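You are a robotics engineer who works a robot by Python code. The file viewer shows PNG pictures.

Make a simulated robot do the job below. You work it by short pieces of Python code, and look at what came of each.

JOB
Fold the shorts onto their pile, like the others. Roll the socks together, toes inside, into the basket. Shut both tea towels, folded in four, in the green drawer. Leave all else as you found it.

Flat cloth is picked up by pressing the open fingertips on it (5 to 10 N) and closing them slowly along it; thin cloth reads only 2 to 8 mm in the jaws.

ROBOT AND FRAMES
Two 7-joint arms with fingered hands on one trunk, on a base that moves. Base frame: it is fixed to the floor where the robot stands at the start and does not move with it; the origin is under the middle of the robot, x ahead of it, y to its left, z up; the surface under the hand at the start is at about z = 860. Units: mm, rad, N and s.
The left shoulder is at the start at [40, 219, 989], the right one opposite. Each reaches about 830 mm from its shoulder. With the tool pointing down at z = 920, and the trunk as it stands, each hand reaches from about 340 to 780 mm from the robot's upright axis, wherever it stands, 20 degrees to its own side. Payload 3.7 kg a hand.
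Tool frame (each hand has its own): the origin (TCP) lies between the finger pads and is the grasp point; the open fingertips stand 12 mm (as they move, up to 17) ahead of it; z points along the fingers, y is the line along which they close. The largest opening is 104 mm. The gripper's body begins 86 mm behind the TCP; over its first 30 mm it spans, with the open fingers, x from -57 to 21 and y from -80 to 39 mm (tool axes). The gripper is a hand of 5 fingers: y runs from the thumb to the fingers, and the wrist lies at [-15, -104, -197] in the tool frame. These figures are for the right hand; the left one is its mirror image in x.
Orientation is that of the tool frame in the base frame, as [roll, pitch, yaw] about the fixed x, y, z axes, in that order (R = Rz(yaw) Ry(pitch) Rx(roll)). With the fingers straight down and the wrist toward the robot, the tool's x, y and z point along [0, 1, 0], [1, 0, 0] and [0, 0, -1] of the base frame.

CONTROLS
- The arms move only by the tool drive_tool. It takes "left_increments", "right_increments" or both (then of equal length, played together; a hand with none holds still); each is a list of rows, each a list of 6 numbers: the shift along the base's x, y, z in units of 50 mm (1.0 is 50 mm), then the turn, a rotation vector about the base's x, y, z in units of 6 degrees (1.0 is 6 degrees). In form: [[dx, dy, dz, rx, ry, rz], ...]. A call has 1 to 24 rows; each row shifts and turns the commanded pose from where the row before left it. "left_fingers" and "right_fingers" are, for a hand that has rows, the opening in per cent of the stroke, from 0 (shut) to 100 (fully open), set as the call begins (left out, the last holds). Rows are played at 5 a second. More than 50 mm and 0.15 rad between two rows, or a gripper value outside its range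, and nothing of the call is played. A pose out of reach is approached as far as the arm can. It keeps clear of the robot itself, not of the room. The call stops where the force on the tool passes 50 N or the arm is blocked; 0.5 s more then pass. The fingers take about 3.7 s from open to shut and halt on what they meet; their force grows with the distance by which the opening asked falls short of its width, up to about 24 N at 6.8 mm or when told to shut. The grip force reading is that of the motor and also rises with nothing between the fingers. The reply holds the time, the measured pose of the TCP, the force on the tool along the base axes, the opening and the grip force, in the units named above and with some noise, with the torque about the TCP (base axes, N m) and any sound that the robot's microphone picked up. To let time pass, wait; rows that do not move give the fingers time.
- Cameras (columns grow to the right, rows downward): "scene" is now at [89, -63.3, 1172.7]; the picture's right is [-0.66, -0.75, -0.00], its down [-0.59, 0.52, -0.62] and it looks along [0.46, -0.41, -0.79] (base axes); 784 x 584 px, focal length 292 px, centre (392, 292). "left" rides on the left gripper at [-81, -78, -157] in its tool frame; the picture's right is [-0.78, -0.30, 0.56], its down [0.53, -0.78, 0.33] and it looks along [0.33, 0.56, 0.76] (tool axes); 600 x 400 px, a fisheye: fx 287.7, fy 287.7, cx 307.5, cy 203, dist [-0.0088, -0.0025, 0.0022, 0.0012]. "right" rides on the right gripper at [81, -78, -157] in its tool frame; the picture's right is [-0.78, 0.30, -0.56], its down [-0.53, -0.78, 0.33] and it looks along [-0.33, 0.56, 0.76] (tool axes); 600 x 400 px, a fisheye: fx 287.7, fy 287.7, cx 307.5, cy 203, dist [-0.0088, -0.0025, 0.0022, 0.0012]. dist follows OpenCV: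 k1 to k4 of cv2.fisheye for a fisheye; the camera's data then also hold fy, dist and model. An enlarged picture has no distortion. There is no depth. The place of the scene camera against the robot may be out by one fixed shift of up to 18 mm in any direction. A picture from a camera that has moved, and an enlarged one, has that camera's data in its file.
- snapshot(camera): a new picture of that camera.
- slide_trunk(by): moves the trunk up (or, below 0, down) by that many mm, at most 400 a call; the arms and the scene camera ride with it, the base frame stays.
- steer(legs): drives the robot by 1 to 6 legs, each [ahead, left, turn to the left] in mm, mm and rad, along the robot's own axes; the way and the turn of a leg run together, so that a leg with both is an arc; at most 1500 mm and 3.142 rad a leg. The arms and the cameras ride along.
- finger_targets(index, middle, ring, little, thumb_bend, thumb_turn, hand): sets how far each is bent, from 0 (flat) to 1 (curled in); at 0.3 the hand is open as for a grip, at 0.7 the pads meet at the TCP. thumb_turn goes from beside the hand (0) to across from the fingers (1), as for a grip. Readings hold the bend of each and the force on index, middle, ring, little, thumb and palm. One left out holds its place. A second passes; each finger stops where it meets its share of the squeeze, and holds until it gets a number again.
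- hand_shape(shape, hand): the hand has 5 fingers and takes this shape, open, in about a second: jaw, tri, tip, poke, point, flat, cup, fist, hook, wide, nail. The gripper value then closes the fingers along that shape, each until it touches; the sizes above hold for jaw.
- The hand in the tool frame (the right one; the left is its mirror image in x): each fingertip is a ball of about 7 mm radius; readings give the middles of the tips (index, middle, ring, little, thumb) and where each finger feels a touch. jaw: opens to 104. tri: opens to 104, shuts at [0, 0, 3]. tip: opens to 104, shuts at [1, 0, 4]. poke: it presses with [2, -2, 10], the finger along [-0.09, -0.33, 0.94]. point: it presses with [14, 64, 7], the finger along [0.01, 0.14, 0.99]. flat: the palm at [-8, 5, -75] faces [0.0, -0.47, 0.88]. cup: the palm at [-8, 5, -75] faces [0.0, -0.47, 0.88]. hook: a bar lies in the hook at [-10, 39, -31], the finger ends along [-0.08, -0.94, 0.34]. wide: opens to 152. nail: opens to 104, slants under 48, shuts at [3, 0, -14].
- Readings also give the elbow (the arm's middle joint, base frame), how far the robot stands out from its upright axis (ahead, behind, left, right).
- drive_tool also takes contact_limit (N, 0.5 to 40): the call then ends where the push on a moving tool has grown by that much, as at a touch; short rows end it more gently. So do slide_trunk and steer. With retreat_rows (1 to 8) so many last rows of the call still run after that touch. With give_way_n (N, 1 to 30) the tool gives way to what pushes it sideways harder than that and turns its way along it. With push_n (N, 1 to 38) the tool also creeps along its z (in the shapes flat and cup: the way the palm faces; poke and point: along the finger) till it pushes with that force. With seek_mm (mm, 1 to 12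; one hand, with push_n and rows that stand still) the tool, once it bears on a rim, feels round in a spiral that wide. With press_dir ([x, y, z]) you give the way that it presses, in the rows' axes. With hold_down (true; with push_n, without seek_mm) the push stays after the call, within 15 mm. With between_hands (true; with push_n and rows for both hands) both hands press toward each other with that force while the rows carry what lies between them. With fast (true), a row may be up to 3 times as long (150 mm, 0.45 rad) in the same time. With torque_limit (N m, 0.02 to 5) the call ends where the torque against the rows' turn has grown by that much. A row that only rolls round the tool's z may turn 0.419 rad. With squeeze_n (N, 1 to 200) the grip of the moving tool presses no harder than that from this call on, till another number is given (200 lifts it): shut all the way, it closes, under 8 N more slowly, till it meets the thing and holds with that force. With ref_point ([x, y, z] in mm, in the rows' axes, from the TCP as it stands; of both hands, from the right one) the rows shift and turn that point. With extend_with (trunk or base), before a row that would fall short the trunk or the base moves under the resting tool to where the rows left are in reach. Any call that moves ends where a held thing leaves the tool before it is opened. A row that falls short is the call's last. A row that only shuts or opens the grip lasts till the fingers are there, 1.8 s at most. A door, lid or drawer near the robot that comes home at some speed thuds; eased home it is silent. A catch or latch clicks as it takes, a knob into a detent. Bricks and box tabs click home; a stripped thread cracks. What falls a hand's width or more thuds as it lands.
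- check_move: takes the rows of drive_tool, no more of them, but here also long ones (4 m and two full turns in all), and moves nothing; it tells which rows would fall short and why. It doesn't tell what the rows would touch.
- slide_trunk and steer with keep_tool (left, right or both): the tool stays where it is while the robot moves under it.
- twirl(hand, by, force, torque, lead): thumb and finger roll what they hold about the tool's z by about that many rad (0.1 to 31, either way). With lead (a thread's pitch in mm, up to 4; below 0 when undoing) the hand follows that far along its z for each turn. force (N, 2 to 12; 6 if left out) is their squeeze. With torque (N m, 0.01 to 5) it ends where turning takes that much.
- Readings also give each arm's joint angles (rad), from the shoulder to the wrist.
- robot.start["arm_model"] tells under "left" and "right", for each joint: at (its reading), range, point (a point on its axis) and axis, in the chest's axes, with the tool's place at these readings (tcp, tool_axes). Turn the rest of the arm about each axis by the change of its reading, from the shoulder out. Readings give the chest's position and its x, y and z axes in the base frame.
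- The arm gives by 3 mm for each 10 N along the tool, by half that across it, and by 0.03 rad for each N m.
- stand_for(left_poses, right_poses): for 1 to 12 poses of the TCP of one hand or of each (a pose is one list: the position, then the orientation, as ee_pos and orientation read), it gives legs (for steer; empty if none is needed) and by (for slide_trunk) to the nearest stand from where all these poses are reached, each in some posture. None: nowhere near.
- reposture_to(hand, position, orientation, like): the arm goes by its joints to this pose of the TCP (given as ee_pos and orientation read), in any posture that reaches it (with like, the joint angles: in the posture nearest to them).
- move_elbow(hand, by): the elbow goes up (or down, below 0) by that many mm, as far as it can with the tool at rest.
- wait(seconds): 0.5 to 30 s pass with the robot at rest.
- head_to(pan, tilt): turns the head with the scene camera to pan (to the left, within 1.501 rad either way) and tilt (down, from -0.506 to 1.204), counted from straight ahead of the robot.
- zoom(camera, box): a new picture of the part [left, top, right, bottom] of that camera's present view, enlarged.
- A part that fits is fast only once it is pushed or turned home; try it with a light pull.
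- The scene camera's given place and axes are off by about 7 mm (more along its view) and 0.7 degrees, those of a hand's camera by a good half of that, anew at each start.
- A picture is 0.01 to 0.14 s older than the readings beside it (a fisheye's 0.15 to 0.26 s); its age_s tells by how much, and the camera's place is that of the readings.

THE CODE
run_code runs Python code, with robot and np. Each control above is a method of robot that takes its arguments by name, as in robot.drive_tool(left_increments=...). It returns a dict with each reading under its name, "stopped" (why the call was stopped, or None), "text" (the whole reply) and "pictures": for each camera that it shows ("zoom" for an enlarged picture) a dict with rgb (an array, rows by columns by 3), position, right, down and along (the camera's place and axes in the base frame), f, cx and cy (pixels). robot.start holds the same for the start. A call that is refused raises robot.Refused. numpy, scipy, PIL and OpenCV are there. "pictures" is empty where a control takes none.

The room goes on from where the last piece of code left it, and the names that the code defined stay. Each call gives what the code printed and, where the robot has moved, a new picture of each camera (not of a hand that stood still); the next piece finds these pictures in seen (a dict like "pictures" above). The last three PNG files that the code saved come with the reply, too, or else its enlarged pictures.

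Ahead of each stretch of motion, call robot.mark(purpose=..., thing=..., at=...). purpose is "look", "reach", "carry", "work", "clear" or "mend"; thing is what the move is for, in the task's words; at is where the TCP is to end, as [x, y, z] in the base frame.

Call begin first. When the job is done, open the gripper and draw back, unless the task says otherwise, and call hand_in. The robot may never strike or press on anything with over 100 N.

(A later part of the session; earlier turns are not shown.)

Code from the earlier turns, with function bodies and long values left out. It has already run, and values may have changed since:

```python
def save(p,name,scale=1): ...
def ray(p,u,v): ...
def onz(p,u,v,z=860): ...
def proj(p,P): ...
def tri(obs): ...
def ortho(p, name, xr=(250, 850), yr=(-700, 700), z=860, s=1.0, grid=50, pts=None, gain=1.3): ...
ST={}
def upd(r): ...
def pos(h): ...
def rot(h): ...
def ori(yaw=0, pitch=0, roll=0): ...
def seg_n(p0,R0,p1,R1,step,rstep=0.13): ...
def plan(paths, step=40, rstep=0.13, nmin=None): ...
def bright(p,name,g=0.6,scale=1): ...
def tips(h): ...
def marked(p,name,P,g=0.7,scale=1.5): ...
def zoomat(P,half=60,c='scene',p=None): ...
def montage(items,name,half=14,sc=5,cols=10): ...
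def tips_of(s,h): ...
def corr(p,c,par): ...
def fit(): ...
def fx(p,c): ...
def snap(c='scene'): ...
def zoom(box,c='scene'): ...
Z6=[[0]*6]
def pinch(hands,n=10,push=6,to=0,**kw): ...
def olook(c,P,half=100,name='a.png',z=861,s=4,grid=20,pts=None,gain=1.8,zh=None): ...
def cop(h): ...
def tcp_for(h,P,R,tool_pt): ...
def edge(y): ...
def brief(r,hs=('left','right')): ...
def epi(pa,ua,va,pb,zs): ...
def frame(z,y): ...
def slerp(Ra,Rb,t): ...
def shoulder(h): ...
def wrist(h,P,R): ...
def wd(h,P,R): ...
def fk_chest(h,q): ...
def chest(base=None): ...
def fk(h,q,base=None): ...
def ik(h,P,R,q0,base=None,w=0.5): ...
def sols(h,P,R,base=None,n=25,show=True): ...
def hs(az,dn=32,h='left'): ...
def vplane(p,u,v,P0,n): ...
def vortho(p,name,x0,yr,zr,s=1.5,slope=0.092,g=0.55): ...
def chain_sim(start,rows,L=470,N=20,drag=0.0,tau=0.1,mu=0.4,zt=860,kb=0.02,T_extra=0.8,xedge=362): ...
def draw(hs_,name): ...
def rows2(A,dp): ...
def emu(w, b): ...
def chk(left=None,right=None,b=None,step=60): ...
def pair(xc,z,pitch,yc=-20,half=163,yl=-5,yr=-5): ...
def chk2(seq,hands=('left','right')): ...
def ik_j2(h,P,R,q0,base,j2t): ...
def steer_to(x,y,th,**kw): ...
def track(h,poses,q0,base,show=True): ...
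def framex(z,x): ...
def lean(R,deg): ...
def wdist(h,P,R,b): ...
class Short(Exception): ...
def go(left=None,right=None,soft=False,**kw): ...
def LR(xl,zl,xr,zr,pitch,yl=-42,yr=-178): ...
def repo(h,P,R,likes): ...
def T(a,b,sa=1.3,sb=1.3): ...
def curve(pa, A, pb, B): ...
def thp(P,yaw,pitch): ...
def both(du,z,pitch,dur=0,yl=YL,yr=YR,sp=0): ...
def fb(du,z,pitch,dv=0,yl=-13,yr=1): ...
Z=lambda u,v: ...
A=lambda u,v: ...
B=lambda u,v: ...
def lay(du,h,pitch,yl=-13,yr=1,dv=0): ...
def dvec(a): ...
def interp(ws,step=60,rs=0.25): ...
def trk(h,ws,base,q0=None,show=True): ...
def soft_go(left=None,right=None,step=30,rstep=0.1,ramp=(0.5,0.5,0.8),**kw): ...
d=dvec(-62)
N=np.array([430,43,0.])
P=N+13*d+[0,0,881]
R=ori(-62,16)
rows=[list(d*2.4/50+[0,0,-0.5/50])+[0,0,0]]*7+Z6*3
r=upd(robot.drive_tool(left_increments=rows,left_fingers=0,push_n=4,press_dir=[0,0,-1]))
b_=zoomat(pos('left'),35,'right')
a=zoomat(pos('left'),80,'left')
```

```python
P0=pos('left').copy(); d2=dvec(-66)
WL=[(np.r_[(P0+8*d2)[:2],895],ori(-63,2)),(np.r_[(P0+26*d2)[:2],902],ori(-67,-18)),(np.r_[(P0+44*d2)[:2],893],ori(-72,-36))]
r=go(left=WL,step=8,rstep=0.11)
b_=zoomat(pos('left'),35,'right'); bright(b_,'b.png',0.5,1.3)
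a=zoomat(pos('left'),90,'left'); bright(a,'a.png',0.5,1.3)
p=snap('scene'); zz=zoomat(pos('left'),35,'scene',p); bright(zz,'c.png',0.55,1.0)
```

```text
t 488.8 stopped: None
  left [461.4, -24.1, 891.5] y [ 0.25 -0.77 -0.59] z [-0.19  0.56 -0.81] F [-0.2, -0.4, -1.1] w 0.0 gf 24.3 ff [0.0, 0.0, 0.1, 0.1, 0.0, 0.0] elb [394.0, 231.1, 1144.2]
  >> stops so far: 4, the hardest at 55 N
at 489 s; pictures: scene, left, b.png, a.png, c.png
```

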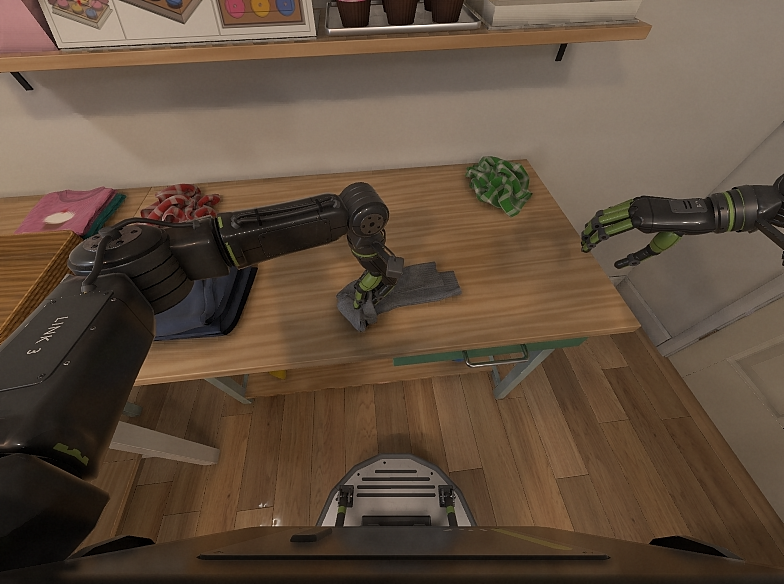

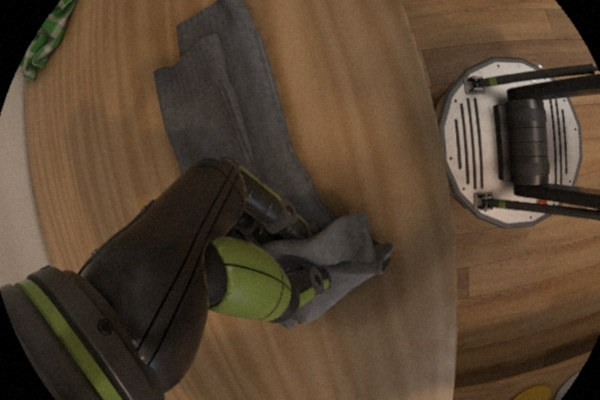

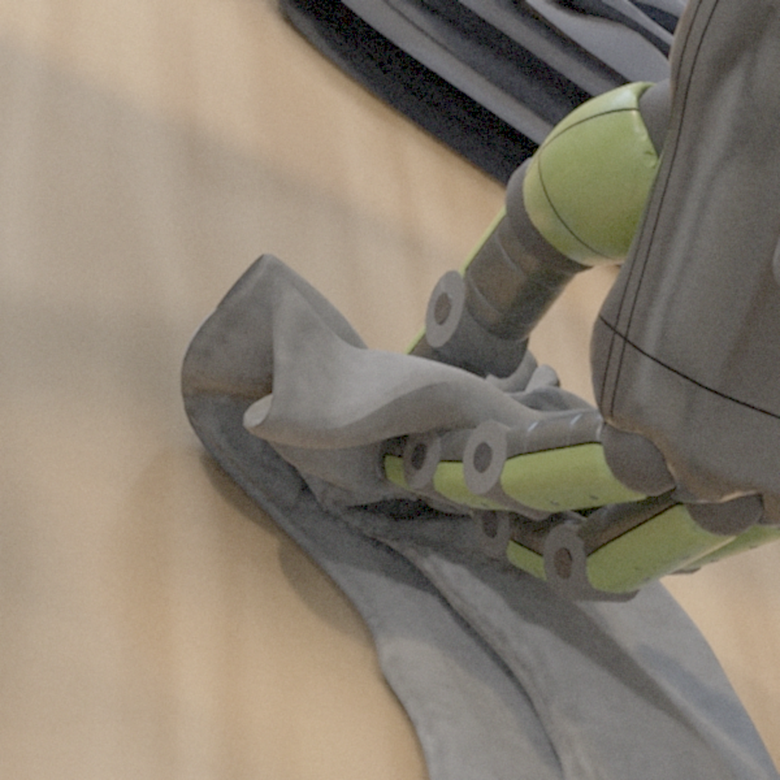

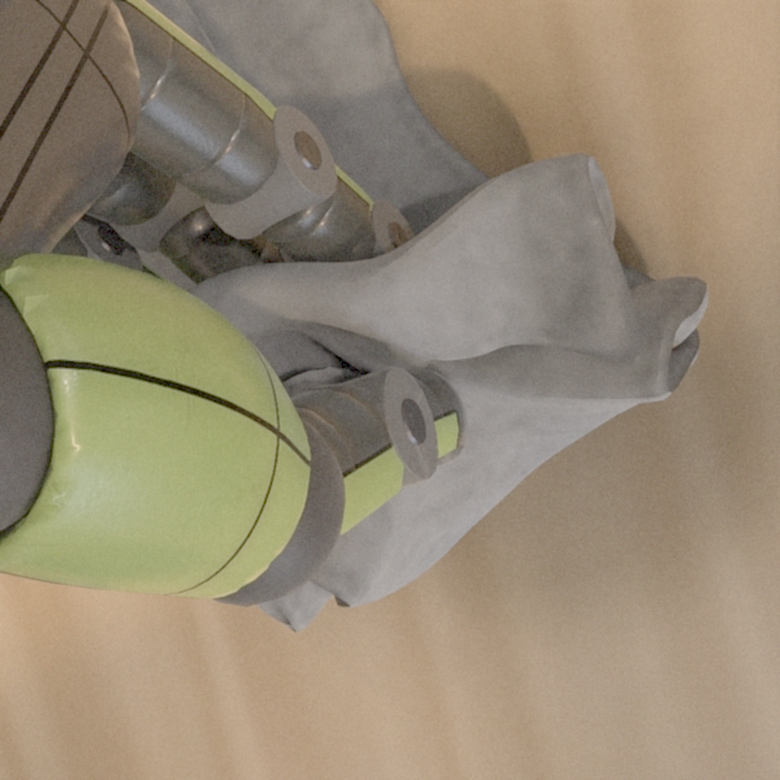

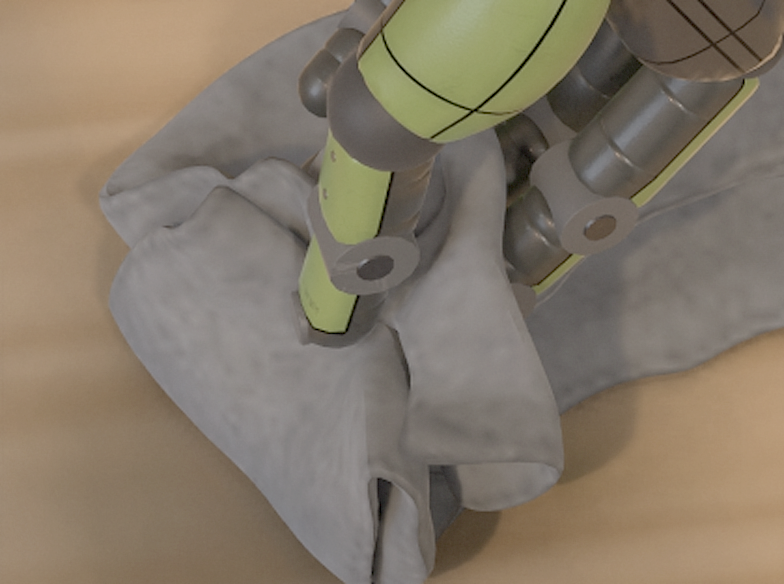

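```python
P1=pos('left').copy(); d3=dvec(-72)
r=go(left=[(np.r_[(P1+18*d3)[:2],892],ori(-73,-25)),(np.r_[(P1+34*d3)[:2],886],ori(-75,-10))],nmin=4,lf=46,rstep=0.12)
r=go(left=[(np.r_[(P1+36*d3)[:2],915],ori(-75,-2)),(np.r_[(P1-5*d3)[:2],935],ori(-75,14))],step=14,lf=62,rstep=0.12)
b_=zoomat([462,-20,875],35,'right'); bright(b_,'b.png',0.5,1.3)
olook('left',[470,-30],90,'o.png',z=872,s=4.3)
p=snap('scene'); zz=zoomat([462,-20,875],35,'scene',p); bright(zz,'c.png',0.55,1.0)
```

```text
t 491.0 stopped: None
  left [471.7, -55.4, 885.6] y [ 0.26 -0.95 -0.17] z [-0.05  0.16 -0.99] F [0.0, 0.0, -0.3] w 48.4 gf 0.0 ff [0.1, 0.0, 0.0, 0.0, 0.1, 0.0] elb [373.9, 295.8, 1119.0]
  >> stops so far: 4, the hardest at 55 N
t 493.3 stopped: None
  left [458.8, -20.6, 934.8] y [ 0.25 -0.94  0.24] z [ 0.06 -0.23 -0.97] F [0.1, 0.0, 0.6] w 62.9 gf 0.1 ff [0.1, 0.0, 0.1, 0.0, 0.1, 0.0] elb [317.0, 398.1, 1115.2]
  >> stops so far: 4, the hardest at 55 N
at 493 s; pictures: scene, left, b.png, o.png, c.png
```

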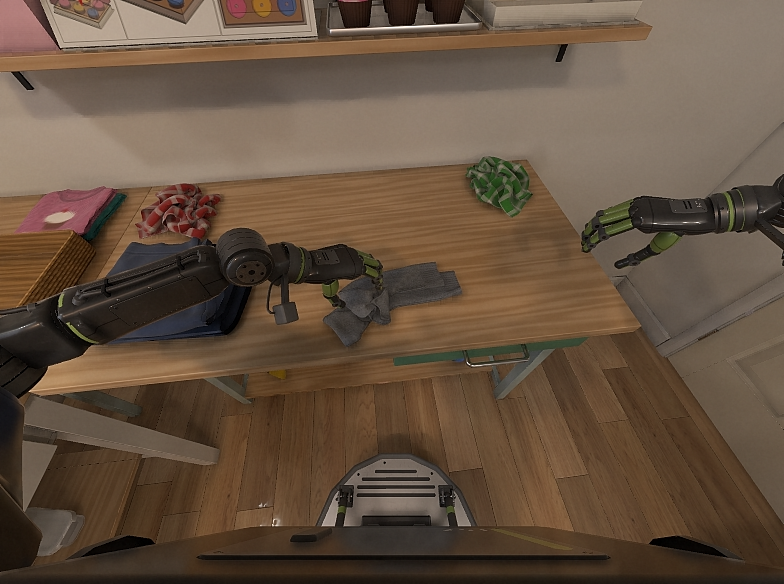

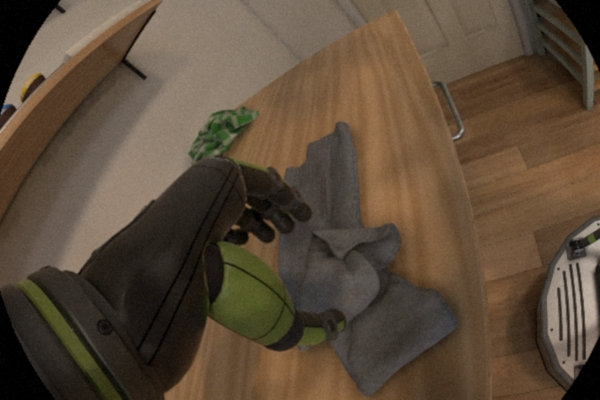

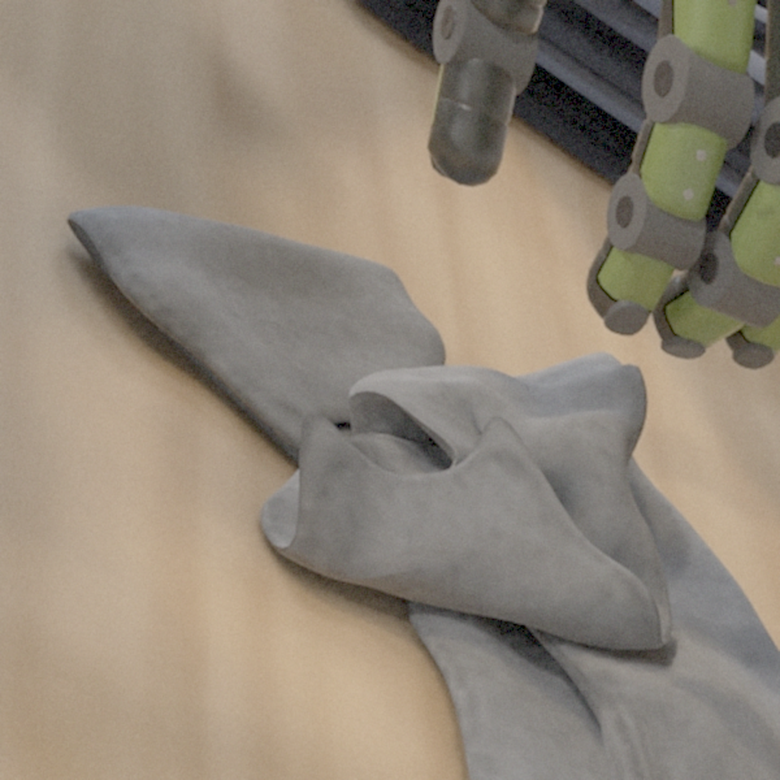

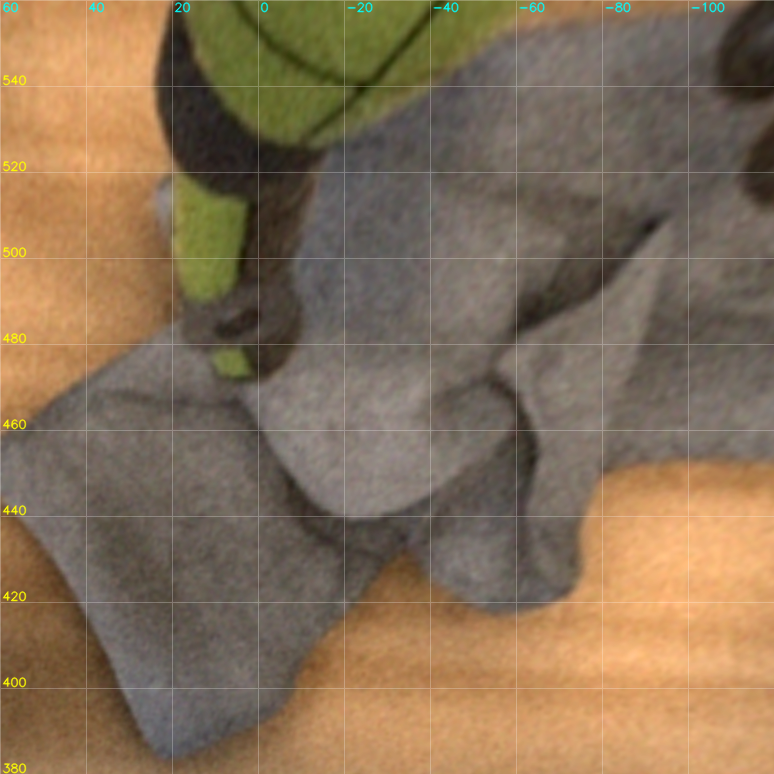

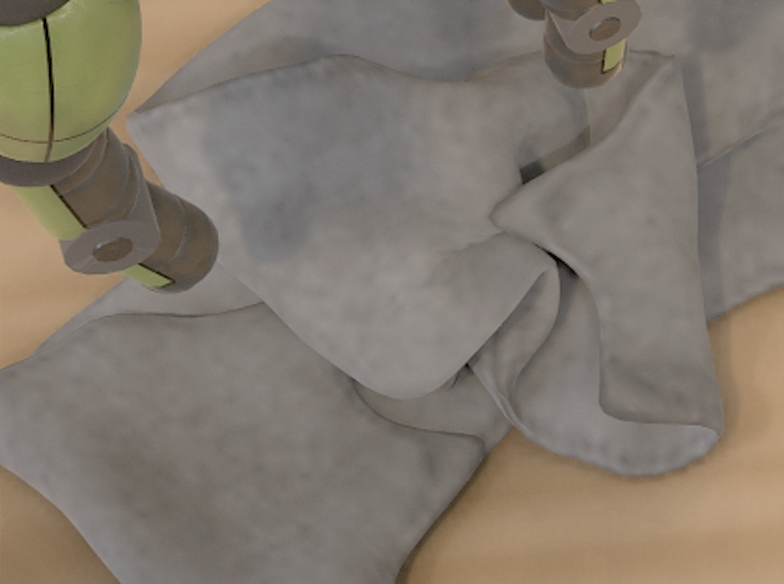

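```python
B=lambda u,v:(b_,u/1.3,v/1.3)
for nm,s,q in [('horn far',(492,215),(497,420)),('horn near',(600,410),(315,420)),('fold far',(672,55),(670,640)),('fold near',(718,435),(285,548)),('notch',(592,290),(440,470)),('nose far',(130,118),(625,360))]:
    print(nm,tri([(zz,*s),B(*q)]))
```

```text
horn far (array([464.7, -41.1, 894.3]), array([1.6, 1.6]))
horn near (array([426.8, -54.1, 881.9]), array([2.3, 2.3]))
fold far (array([503.3, -82.8, 884. ]), array([2.9, 2.9]))
fold near (array([426.1, -76.1, 864. ]), array([1.4, 1.4]))
notch (array([451.8, -57.3, 884.9]), array([3., 3.]))
nose far (array([507.1,  23.5, 892. ]), array([4.9, 4.9]))
at 493 s; pictures: none, as the robot has not moved
```

```python
robot.mark(purpose='mend',thing='upper sock (straighten the toe, line it up)',at=[451,-65,879])
r=steer_to(62,-50,-0.2)
P=np.array([451,-65,879.]); R=ori(-88,-3)
r=go(left=[(P+[5,0,42],R),(P,R)],step=14,lf=41)
print(tips('left').round())
b_=zoomat(P,35,'right'); bright(b_,'b.png',0.5,1.2)
a=zoomat(P,70,'left'); bright(a,'a.png',0.5,1.2)
```

```text
base [62.4, -46.8, -0.201] None
t 497.1 stopped: None
  left [449.8, -64.3, 879.0] y [ 0.03 -1.   -0.05] z [-0.    0.05 -1.  ] F [-0.2, -0.5, 0.6] w 42.5 gf 0.0 ff [0.0, 0.0, 0.0, 0.0, 0.0, 0.0] elb [397.1, 317.9, 1105.0]
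  >> stops so far: 4, the hardest at 55 N
[[444. -92. 874.]
 [463. -93. 873.]
 [479. -92. 877.]
 [492. -94. 890.]
 [449. -35. 877.]]
at 497 s; pictures: scene, right, left, b.png, a.png
```

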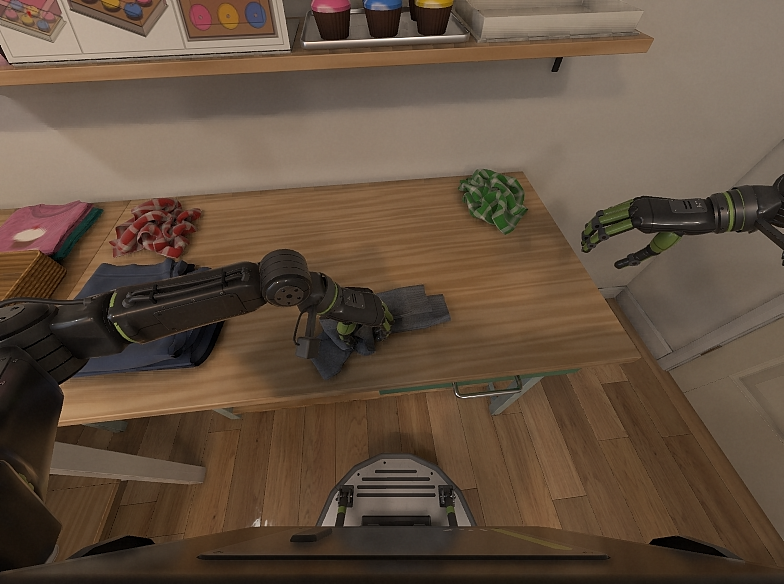

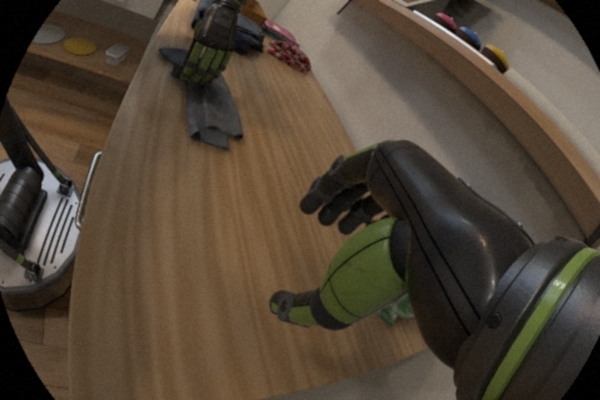

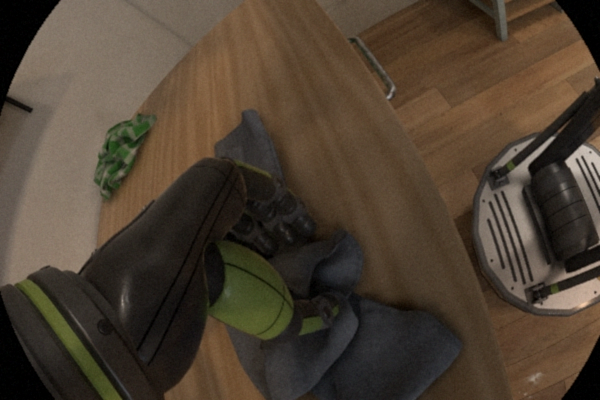

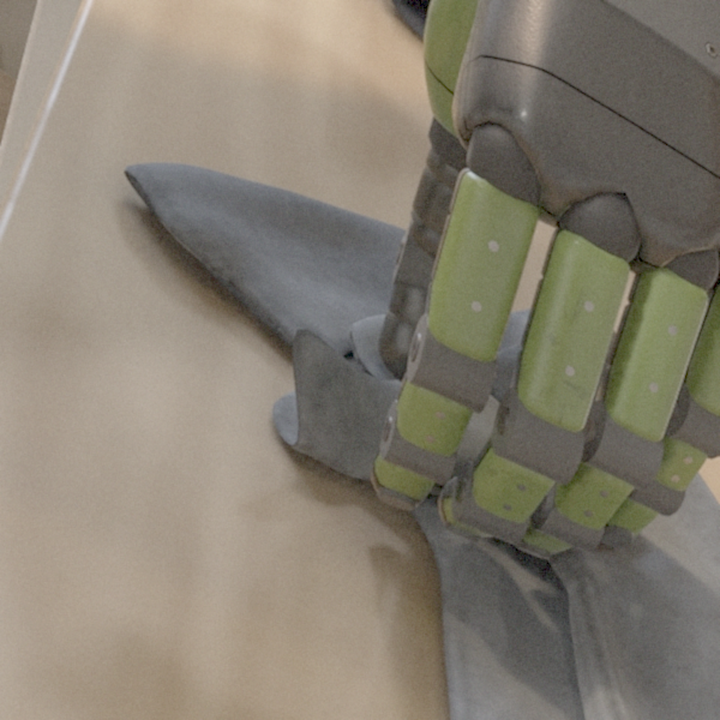

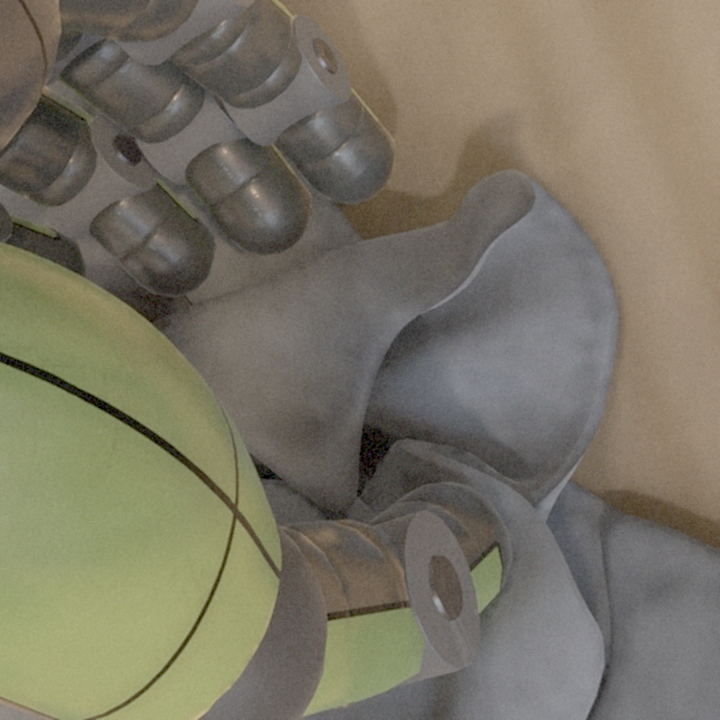

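```python
r=upd(robot.drive_tool(left_increments=[[0.01,0,0.025,0,0,0]]*4+Z6*5,left_fingers=0)); brief(r,('left',)); print(ST['left_fingertips'])
PR=np.array([551,-177,886.]); RR=ori(88,0)
WL=[(np.array([456,-45,925.]),ori(-84,4)),(np.array([462,-5,965.]),ori(-75,10)),(np.array([466,25,990.]),ori(-68,14))]
WR=[(np.array([490,-420,985.]),ori(72,12)),(np.array([530,-260,940.]),ori(85,4)),(PR+[0,-5,14],RR)]
r=go(left=WL,right=WR,step=26,rf=50)
p=snap('scene'); zz=zoomat([490,-60,890],90,'scene',p); bright(zz,'c.png',0.55,1.2)
a=zoomat(pos('left'),100,'left'); bright(a,'a.png',0.5,1.2)
olook('right',[530,-160],100,'o.png',z=863,s=3.8,pts=tips('right'))
```

```text
t 499.5 stopped: None
  left [452.3, -64.6, 883.8] y [ 0.03 -1.   -0.05] z [-0.    0.05 -1.  ] F [0.1, -0.2, 0.0] w 0.0 gf 23.7 ff [0.1, 0.0, 0.1, 0.0, 0.1, 0.0] elb [398.0, 317.0, 1106.9]
  >> left_mean force: [0.07, -0.28, 0.08]
  >> right_mean force: [0.03, 0.23, 0.25]
  >> stops so far: 4, the hardest at 55 N
[[-6.6, 5.3, 4.9], [13.0, 3.3, 5.4], [28.2, -1.5, 0.5], [41.7, 2.5, -11.5], [0.0, -7.7, 4.0]]
t 503.8 stopped: None
  left [466.7, 25.6, 989.8] y [ 0.36 -0.9   0.24] z [ 0.09 -0.22 -0.97] F [-0.1, -0.1, 0.4] w 0.0 gf 23.3 ff [0.0, 0.0, 0.0, 0.0, 0.1, 0.0] elb [297.7, 433.9, 1172.1]
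  right [551.3, -181.2, 901.4] y [0.03 1.   0.  ] z [ 0.  0. -1.] F [0.1, 0.2, 0.7] w 51.7 gf 0.0 ff [0.0, 0.1, 0.1, 0.1, 0.1, 0.1] elb [298.0, -416.1, 1065.7]
  >> stops so far: 4, the hardest at 55 N
at 504 s; pictures: scene, right, left, c.png, a.png, o.png
```

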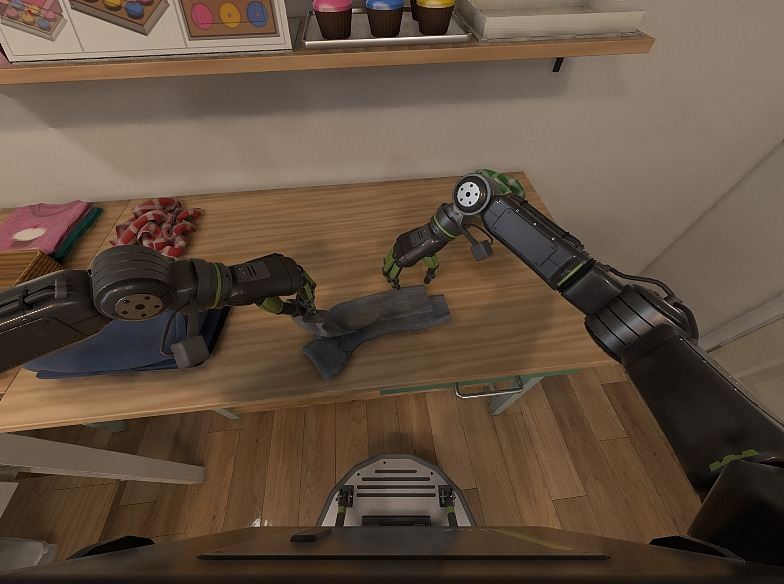

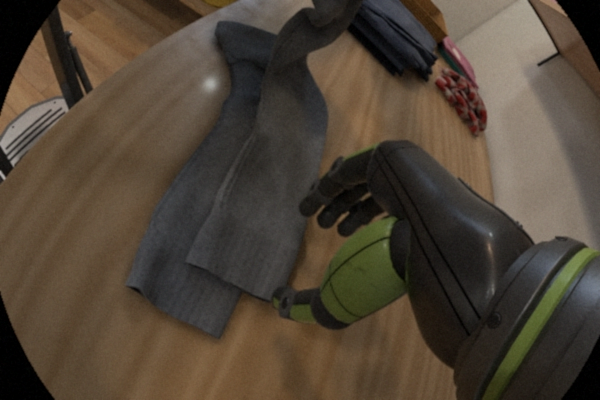

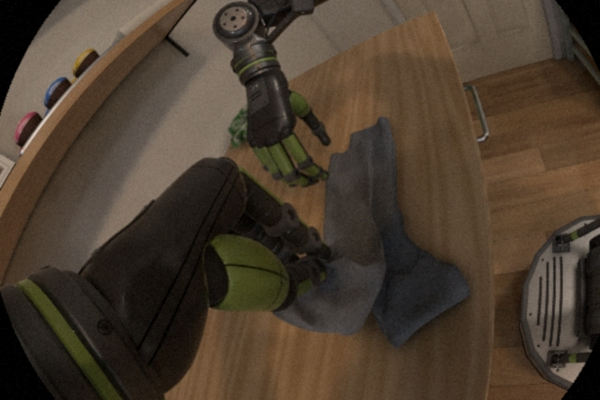

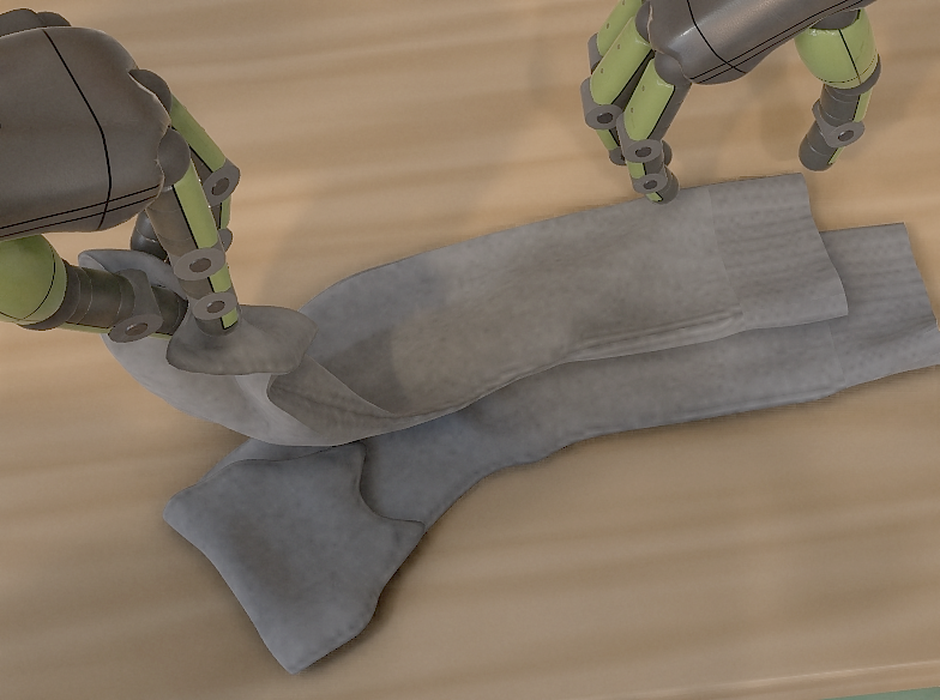

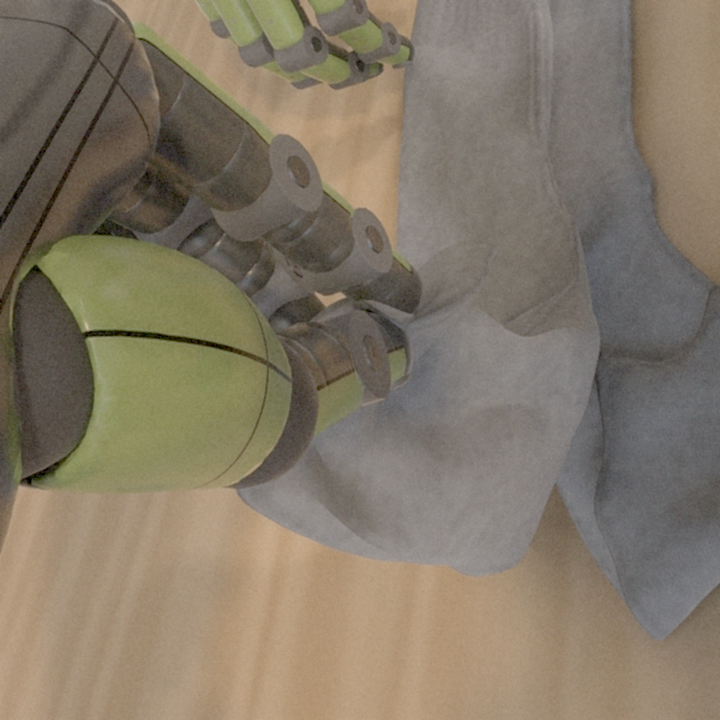

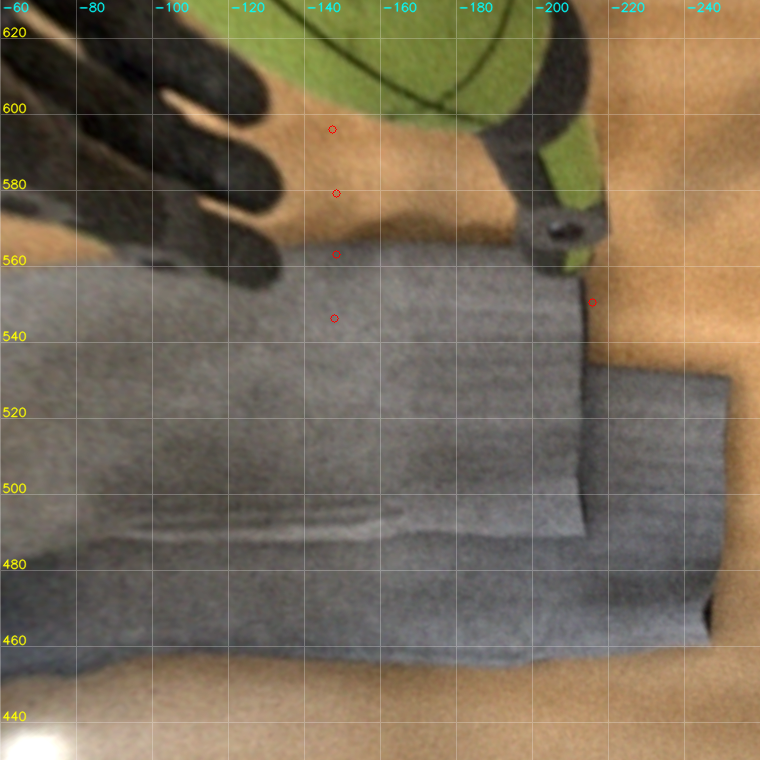

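```python
r=go(right=[(np.array([550,-171,877.]),RR)],step=12,quiet=True)
r=upd(robot.drive_tool(right_increments=[[0,0,-0.05,0,0,0]]+Z6*3,push_n=7)); brief(r,('right',))
r=pinch(['right'],n=11,push=7); print(ST['right_fingertips'])
a=zoomat(pos('right'),90,'right'); bright(a,'a.png',0.5,1.2)
```

```text
t 506.1 stopped: None
  right [549.9, -170.8, 872.0] y [0.04 1.   0.  ] z [ 0.  0. -1.] F [-1.4, -0.3, 7.5] w 51.7 gf 0.0 ff [0.0, 0.0, 0.0, 0.0, 0.0, 0.0] elb [296.0, -407.8, 1056.9]
  >> left_mean force: [-0.1, -0.11, 0.4]
  >> right_mean force: [-1.01, 0.05, 6.21]
  >> stops so far: 4, the hardest at 55 N
t 510.9 stopped: None
  right [550.4, -171.2, 872.7] y [ 0.04  1.   -0.  ] z [ 0. -0. -1.] F [0.8, -0.8, 6.0] w 0.0 gf 23.7 ff [0.0, 0.0, 0.0, 0.1, 0.0, 0.1] elb [296.8, -407.1, 1058.0]
  >> left_mean force: [-0.04, -0.03, 0.43]
  >> right_mean force: [0.43, -0.82, 6.97]
  >> stops so far: 4, the hardest at 55 N
[[7.0, 5.8, 5.1], [-9.4, 3.9, 4.3], [-27.3, -0.1, 0.8], [-43.1, 1.5, -12.0], [-0.4, -8.8, 4.3]]
at 511 s; pictures: scene, right, a.png
```

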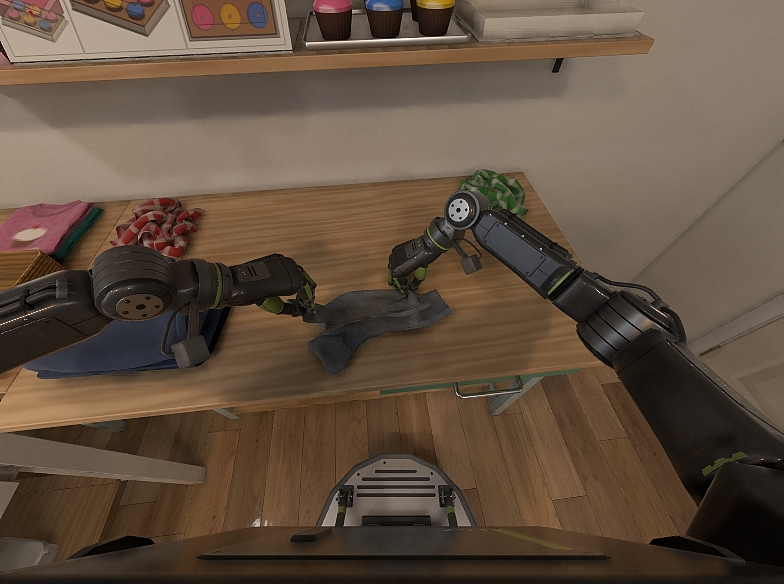

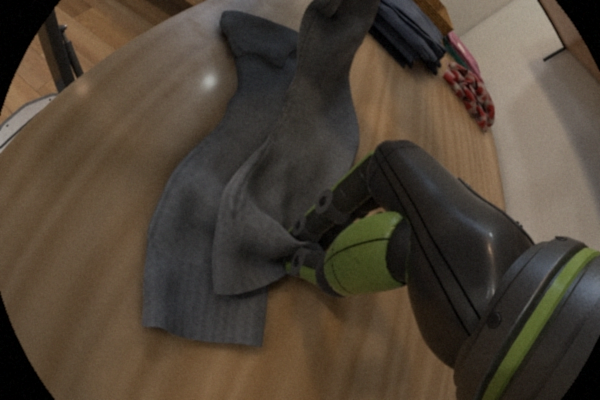

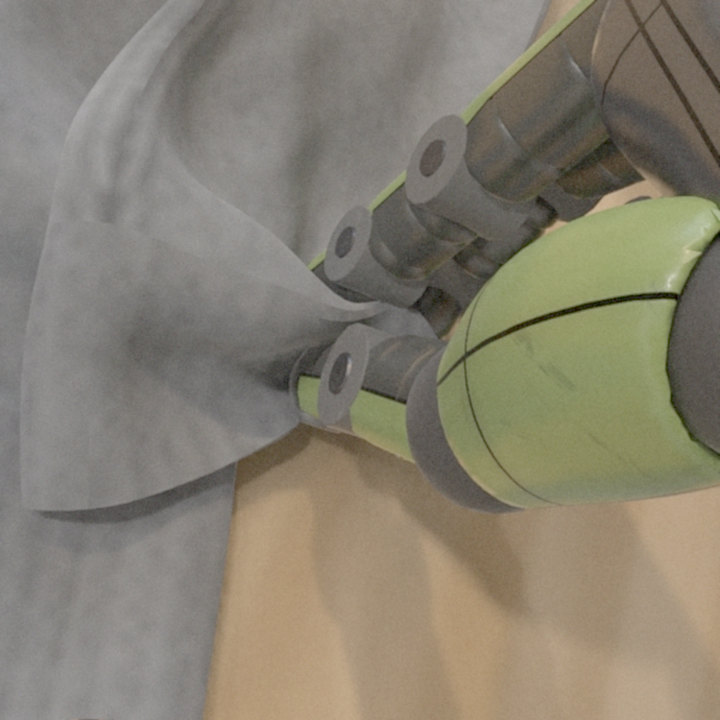

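```python
r=go(right=[(np.array([548,-178,900.]),ori(88,4)),(np.array([535,-200,930.]),ori(88,10))],left=[(np.array([466,28,992.]),ori(-68,14)),(np.array([462,34,992.]),ori(-68,14))],step=14)
p=snap('scene'); zz=zoomat([490,-90,890],100,'scene',p); ortho([p,zz],'o.png',(330,680),(-300,110),862,2.3,20,gain=1.7)
olook('right',[490,-150],130,'b.png',z=862,s=3)
```

```text
t 512.5 stopped: None
  left [462.3, 33.8, 991.9] y [ 0.36 -0.9   0.25] z [ 0.09 -0.23 -0.97] F [0.0, -0.2, 0.3] w 0.0 gf 24.0 ff [0.0, 0.0, 0.1, 0.0, 0.0, 0.0] elb [287.9, 440.9, 1178.0]
  right [534.2, -200.4, 927.2] y [0.03 0.98 0.18] z [ 0.    0.18 -0.98] F [0.0, 0.5, 0.3] w 0.0 gf 23.9 ff [0.1, 0.0, 0.0, 0.0, 0.0, 0.1] elb [273.1, -443.9, 1059.9]
  >> stops so far: 4, the hardest at 55 N
at 513 s; pictures: scene, right, left, o.png, b.png
```

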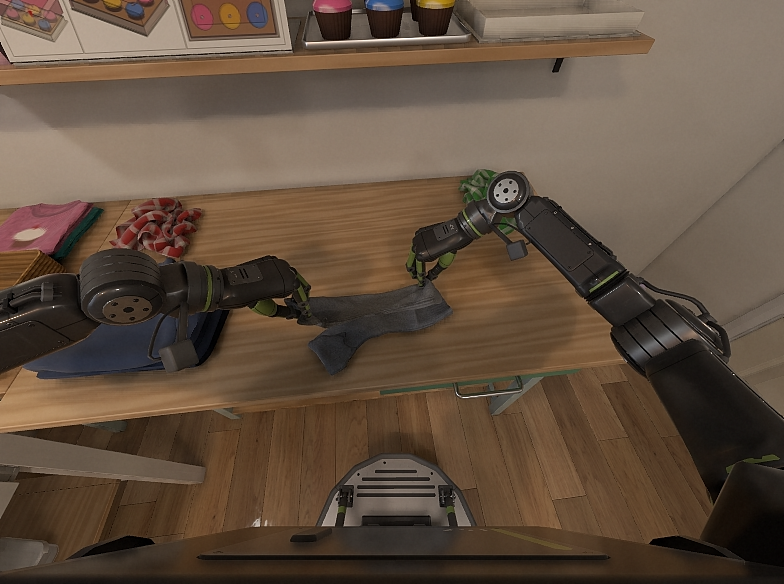

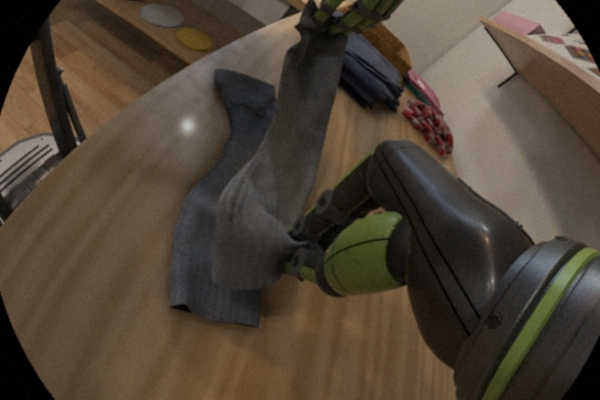

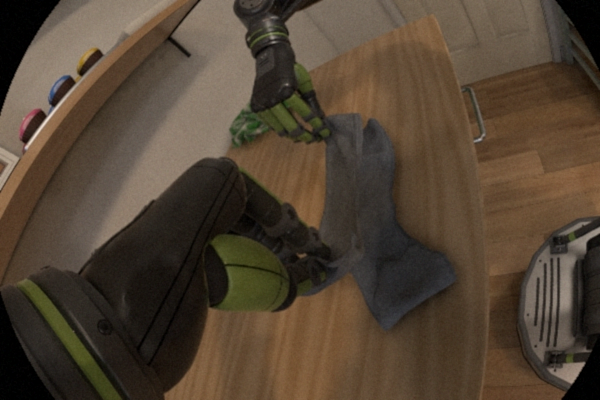

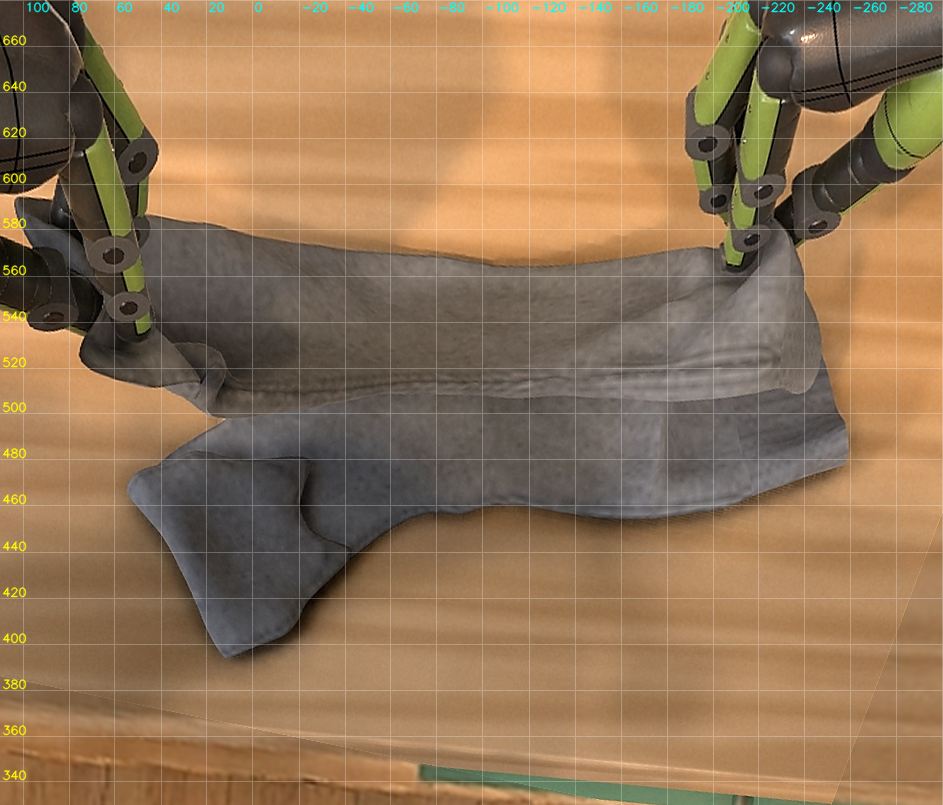

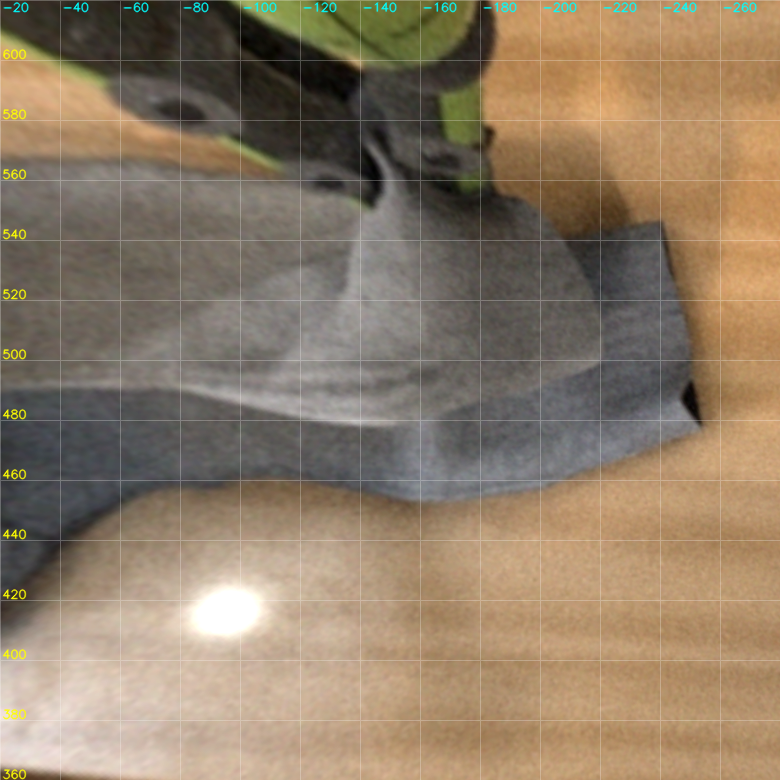

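```python
r=go(right=[(np.array([520,-196,915.]),ori(90,14)),(np.array([521,-188,882.]),ori(92,18))],left=[(np.array([452,48,990.]),ori(-66,14)),(np.array([450,50,980.]),ori(-66,14))],step=10)
r=go(right=[(np.array([521,-196,890.]),ori(92,18))],nmin=7,rf=45)
r=go(right=[(np.array([515,-210,935.]),ori(80,18))],step=15)
p=snap('scene'); zz=zoomat([490,-90,890],100,'scene',p); ortho([p,zz],'o.png',(330,680),(-300,110),862,2.3,20,gain=1.7)
```

```text
t 514.4 stopped: None
  left [450.2, 49.8, 980.2] y [ 0.39 -0.89  0.24] z [ 0.09 -0.22 -0.97] F [0.1, -0.2, 0.2] w 0.0 gf 23.6 ff [0.0, 0.0, 0.0, 0.1, 0.0, 0.0] elb [269.0, 450.1, 1186.0]
  right [520.6, -187.1, 881.4] y [-0.03  0.95  0.31] z [-0.01  0.31 -0.95] F [-0.1, 0.2, 0.4] w 0.0 gf 23.8 ff [0.0, 0.1, 0.1, 0.0, 0.0, 0.1] elb [257.0, -431.9, 1028.9]
  >> stops so far: 4, the hardest at 55 N
t 516.2 stopped: None
  right [521.4, -196.7, 889.8] y [-0.03  0.95  0.31] z [-0.01  0.31 -0.95] F [0.3, 0.4, 0.1] w 46.2 gf 0.0 ff [0.0, 0.0, 0.0, 0.0, 0.0, 0.0] elb [258.1, -436.1, 1034.0]
  >> stops so far: 4, the hardest at 55 N
t 517.5 stopped: None
  right [515.4, -209.9, 934.7] y [0.17 0.94 0.31] z [ 0.05  0.3  -0.95] F [-0.1, 0.3, 0.2] w 46.2 gf 0.0 ff [0.0, 0.0, 0.0, 0.1, 0.0, 0.0] elb [230.1, -472.1, 1042.2]
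  >> stops so far: 4, the hardest at 55 N
at 517 s; pictures: scene, right, left, o.png
```

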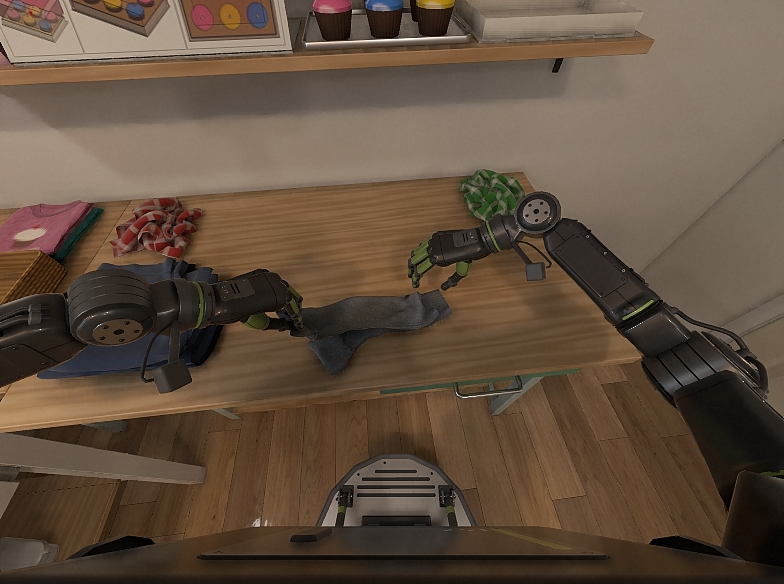

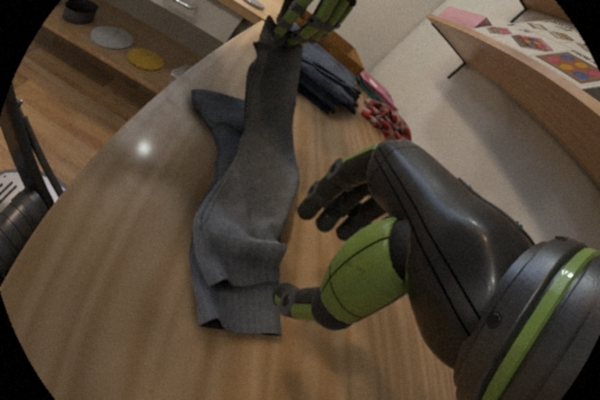

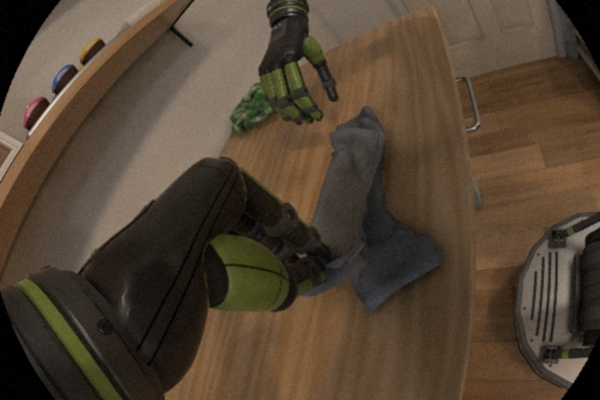

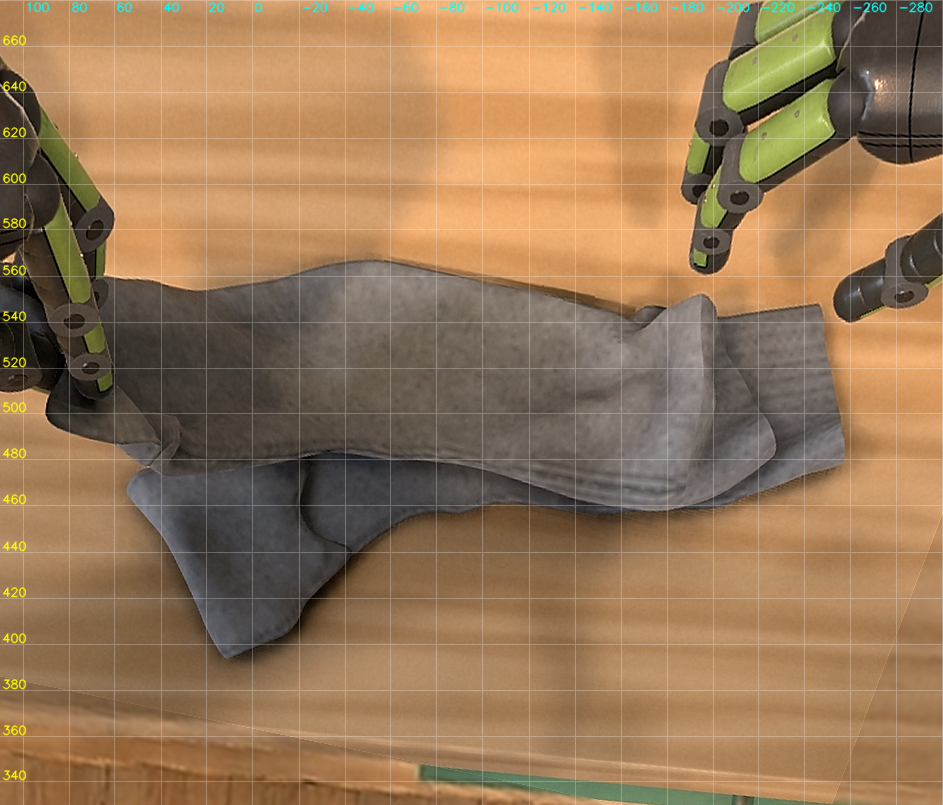

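```python
RB=ori(28,12); PB=np.array([446,-5,876.]); e=dvec(118)
robot.mark(purpose='work',thing='lower sock (shorten the first fold)',at=(PB+46*e).round().tolist())
WR=[(np.array([450,-130,950.]),ori(50,16)),(np.array([425,-30,915.]),ori(30,14)),(PB+[-2,0,14],RB)]
WL=[(np.array([470,42,985.]),ori(-72,14)),(np.array([505,36,992.]),ori(-80,14)),(np.array([520,36,992.]),ori(-85,14))]
r=go(left=WL,right=WR,step=22,rf=0)
r=go(right=[(PB,RB)],step=7,quiet=True)
r=go(right=[(PB+22*e,RB)],step=6)
olook('right',[440,10],80,'o.png',z=864,s=4.5,pts=tips('right'))
p=snap('scene'); zz=zoomat([450,10,880],50,'scene',p); bright(zz,'c.png',0.55,1.0)
```

```text
t 520.5 stopped: None
  left [519.8, 36.1, 991.4] y [ 0.09 -0.96  0.25] z [ 0.02 -0.25 -0.97] F [-0.1, -0.2, 0.5] w 0.0 gf 23.7 ff [0.0, 0.1, 0.0, 0.2, 0.0, 0.1] elb [330.0, 410.1, 1156.0]
  right [443.1, -5.1, 890.6] y [0.86 0.46 0.21] z [ 0.19  0.1  -0.98] F [0.1, 0.2, 0.1] w 0.0 gf 3.2 ff [0.0, 0.0, 0.1, 0.0, 0.1, 0.0] elb [196.0, -321.0, 937.0]
  >> stops so far: 4, the hardest at 55 N
t 522.9 stopped: None
  right [435.7, 15.0, 875.6] y [0.87 0.45 0.21] z [ 0.18  0.1  -0.98] F [0.2, 0.2, 0.5] w 0.0 gf 24.0 ff [0.0, 0.0, 0.0, 0.0, 0.0, 0.0] elb [192.2, -306.9, 933.1]
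  >> stops so far: 4, the hardest at 55 N
at 523 s; pictures: scene, right, left, o.png, c.png
```

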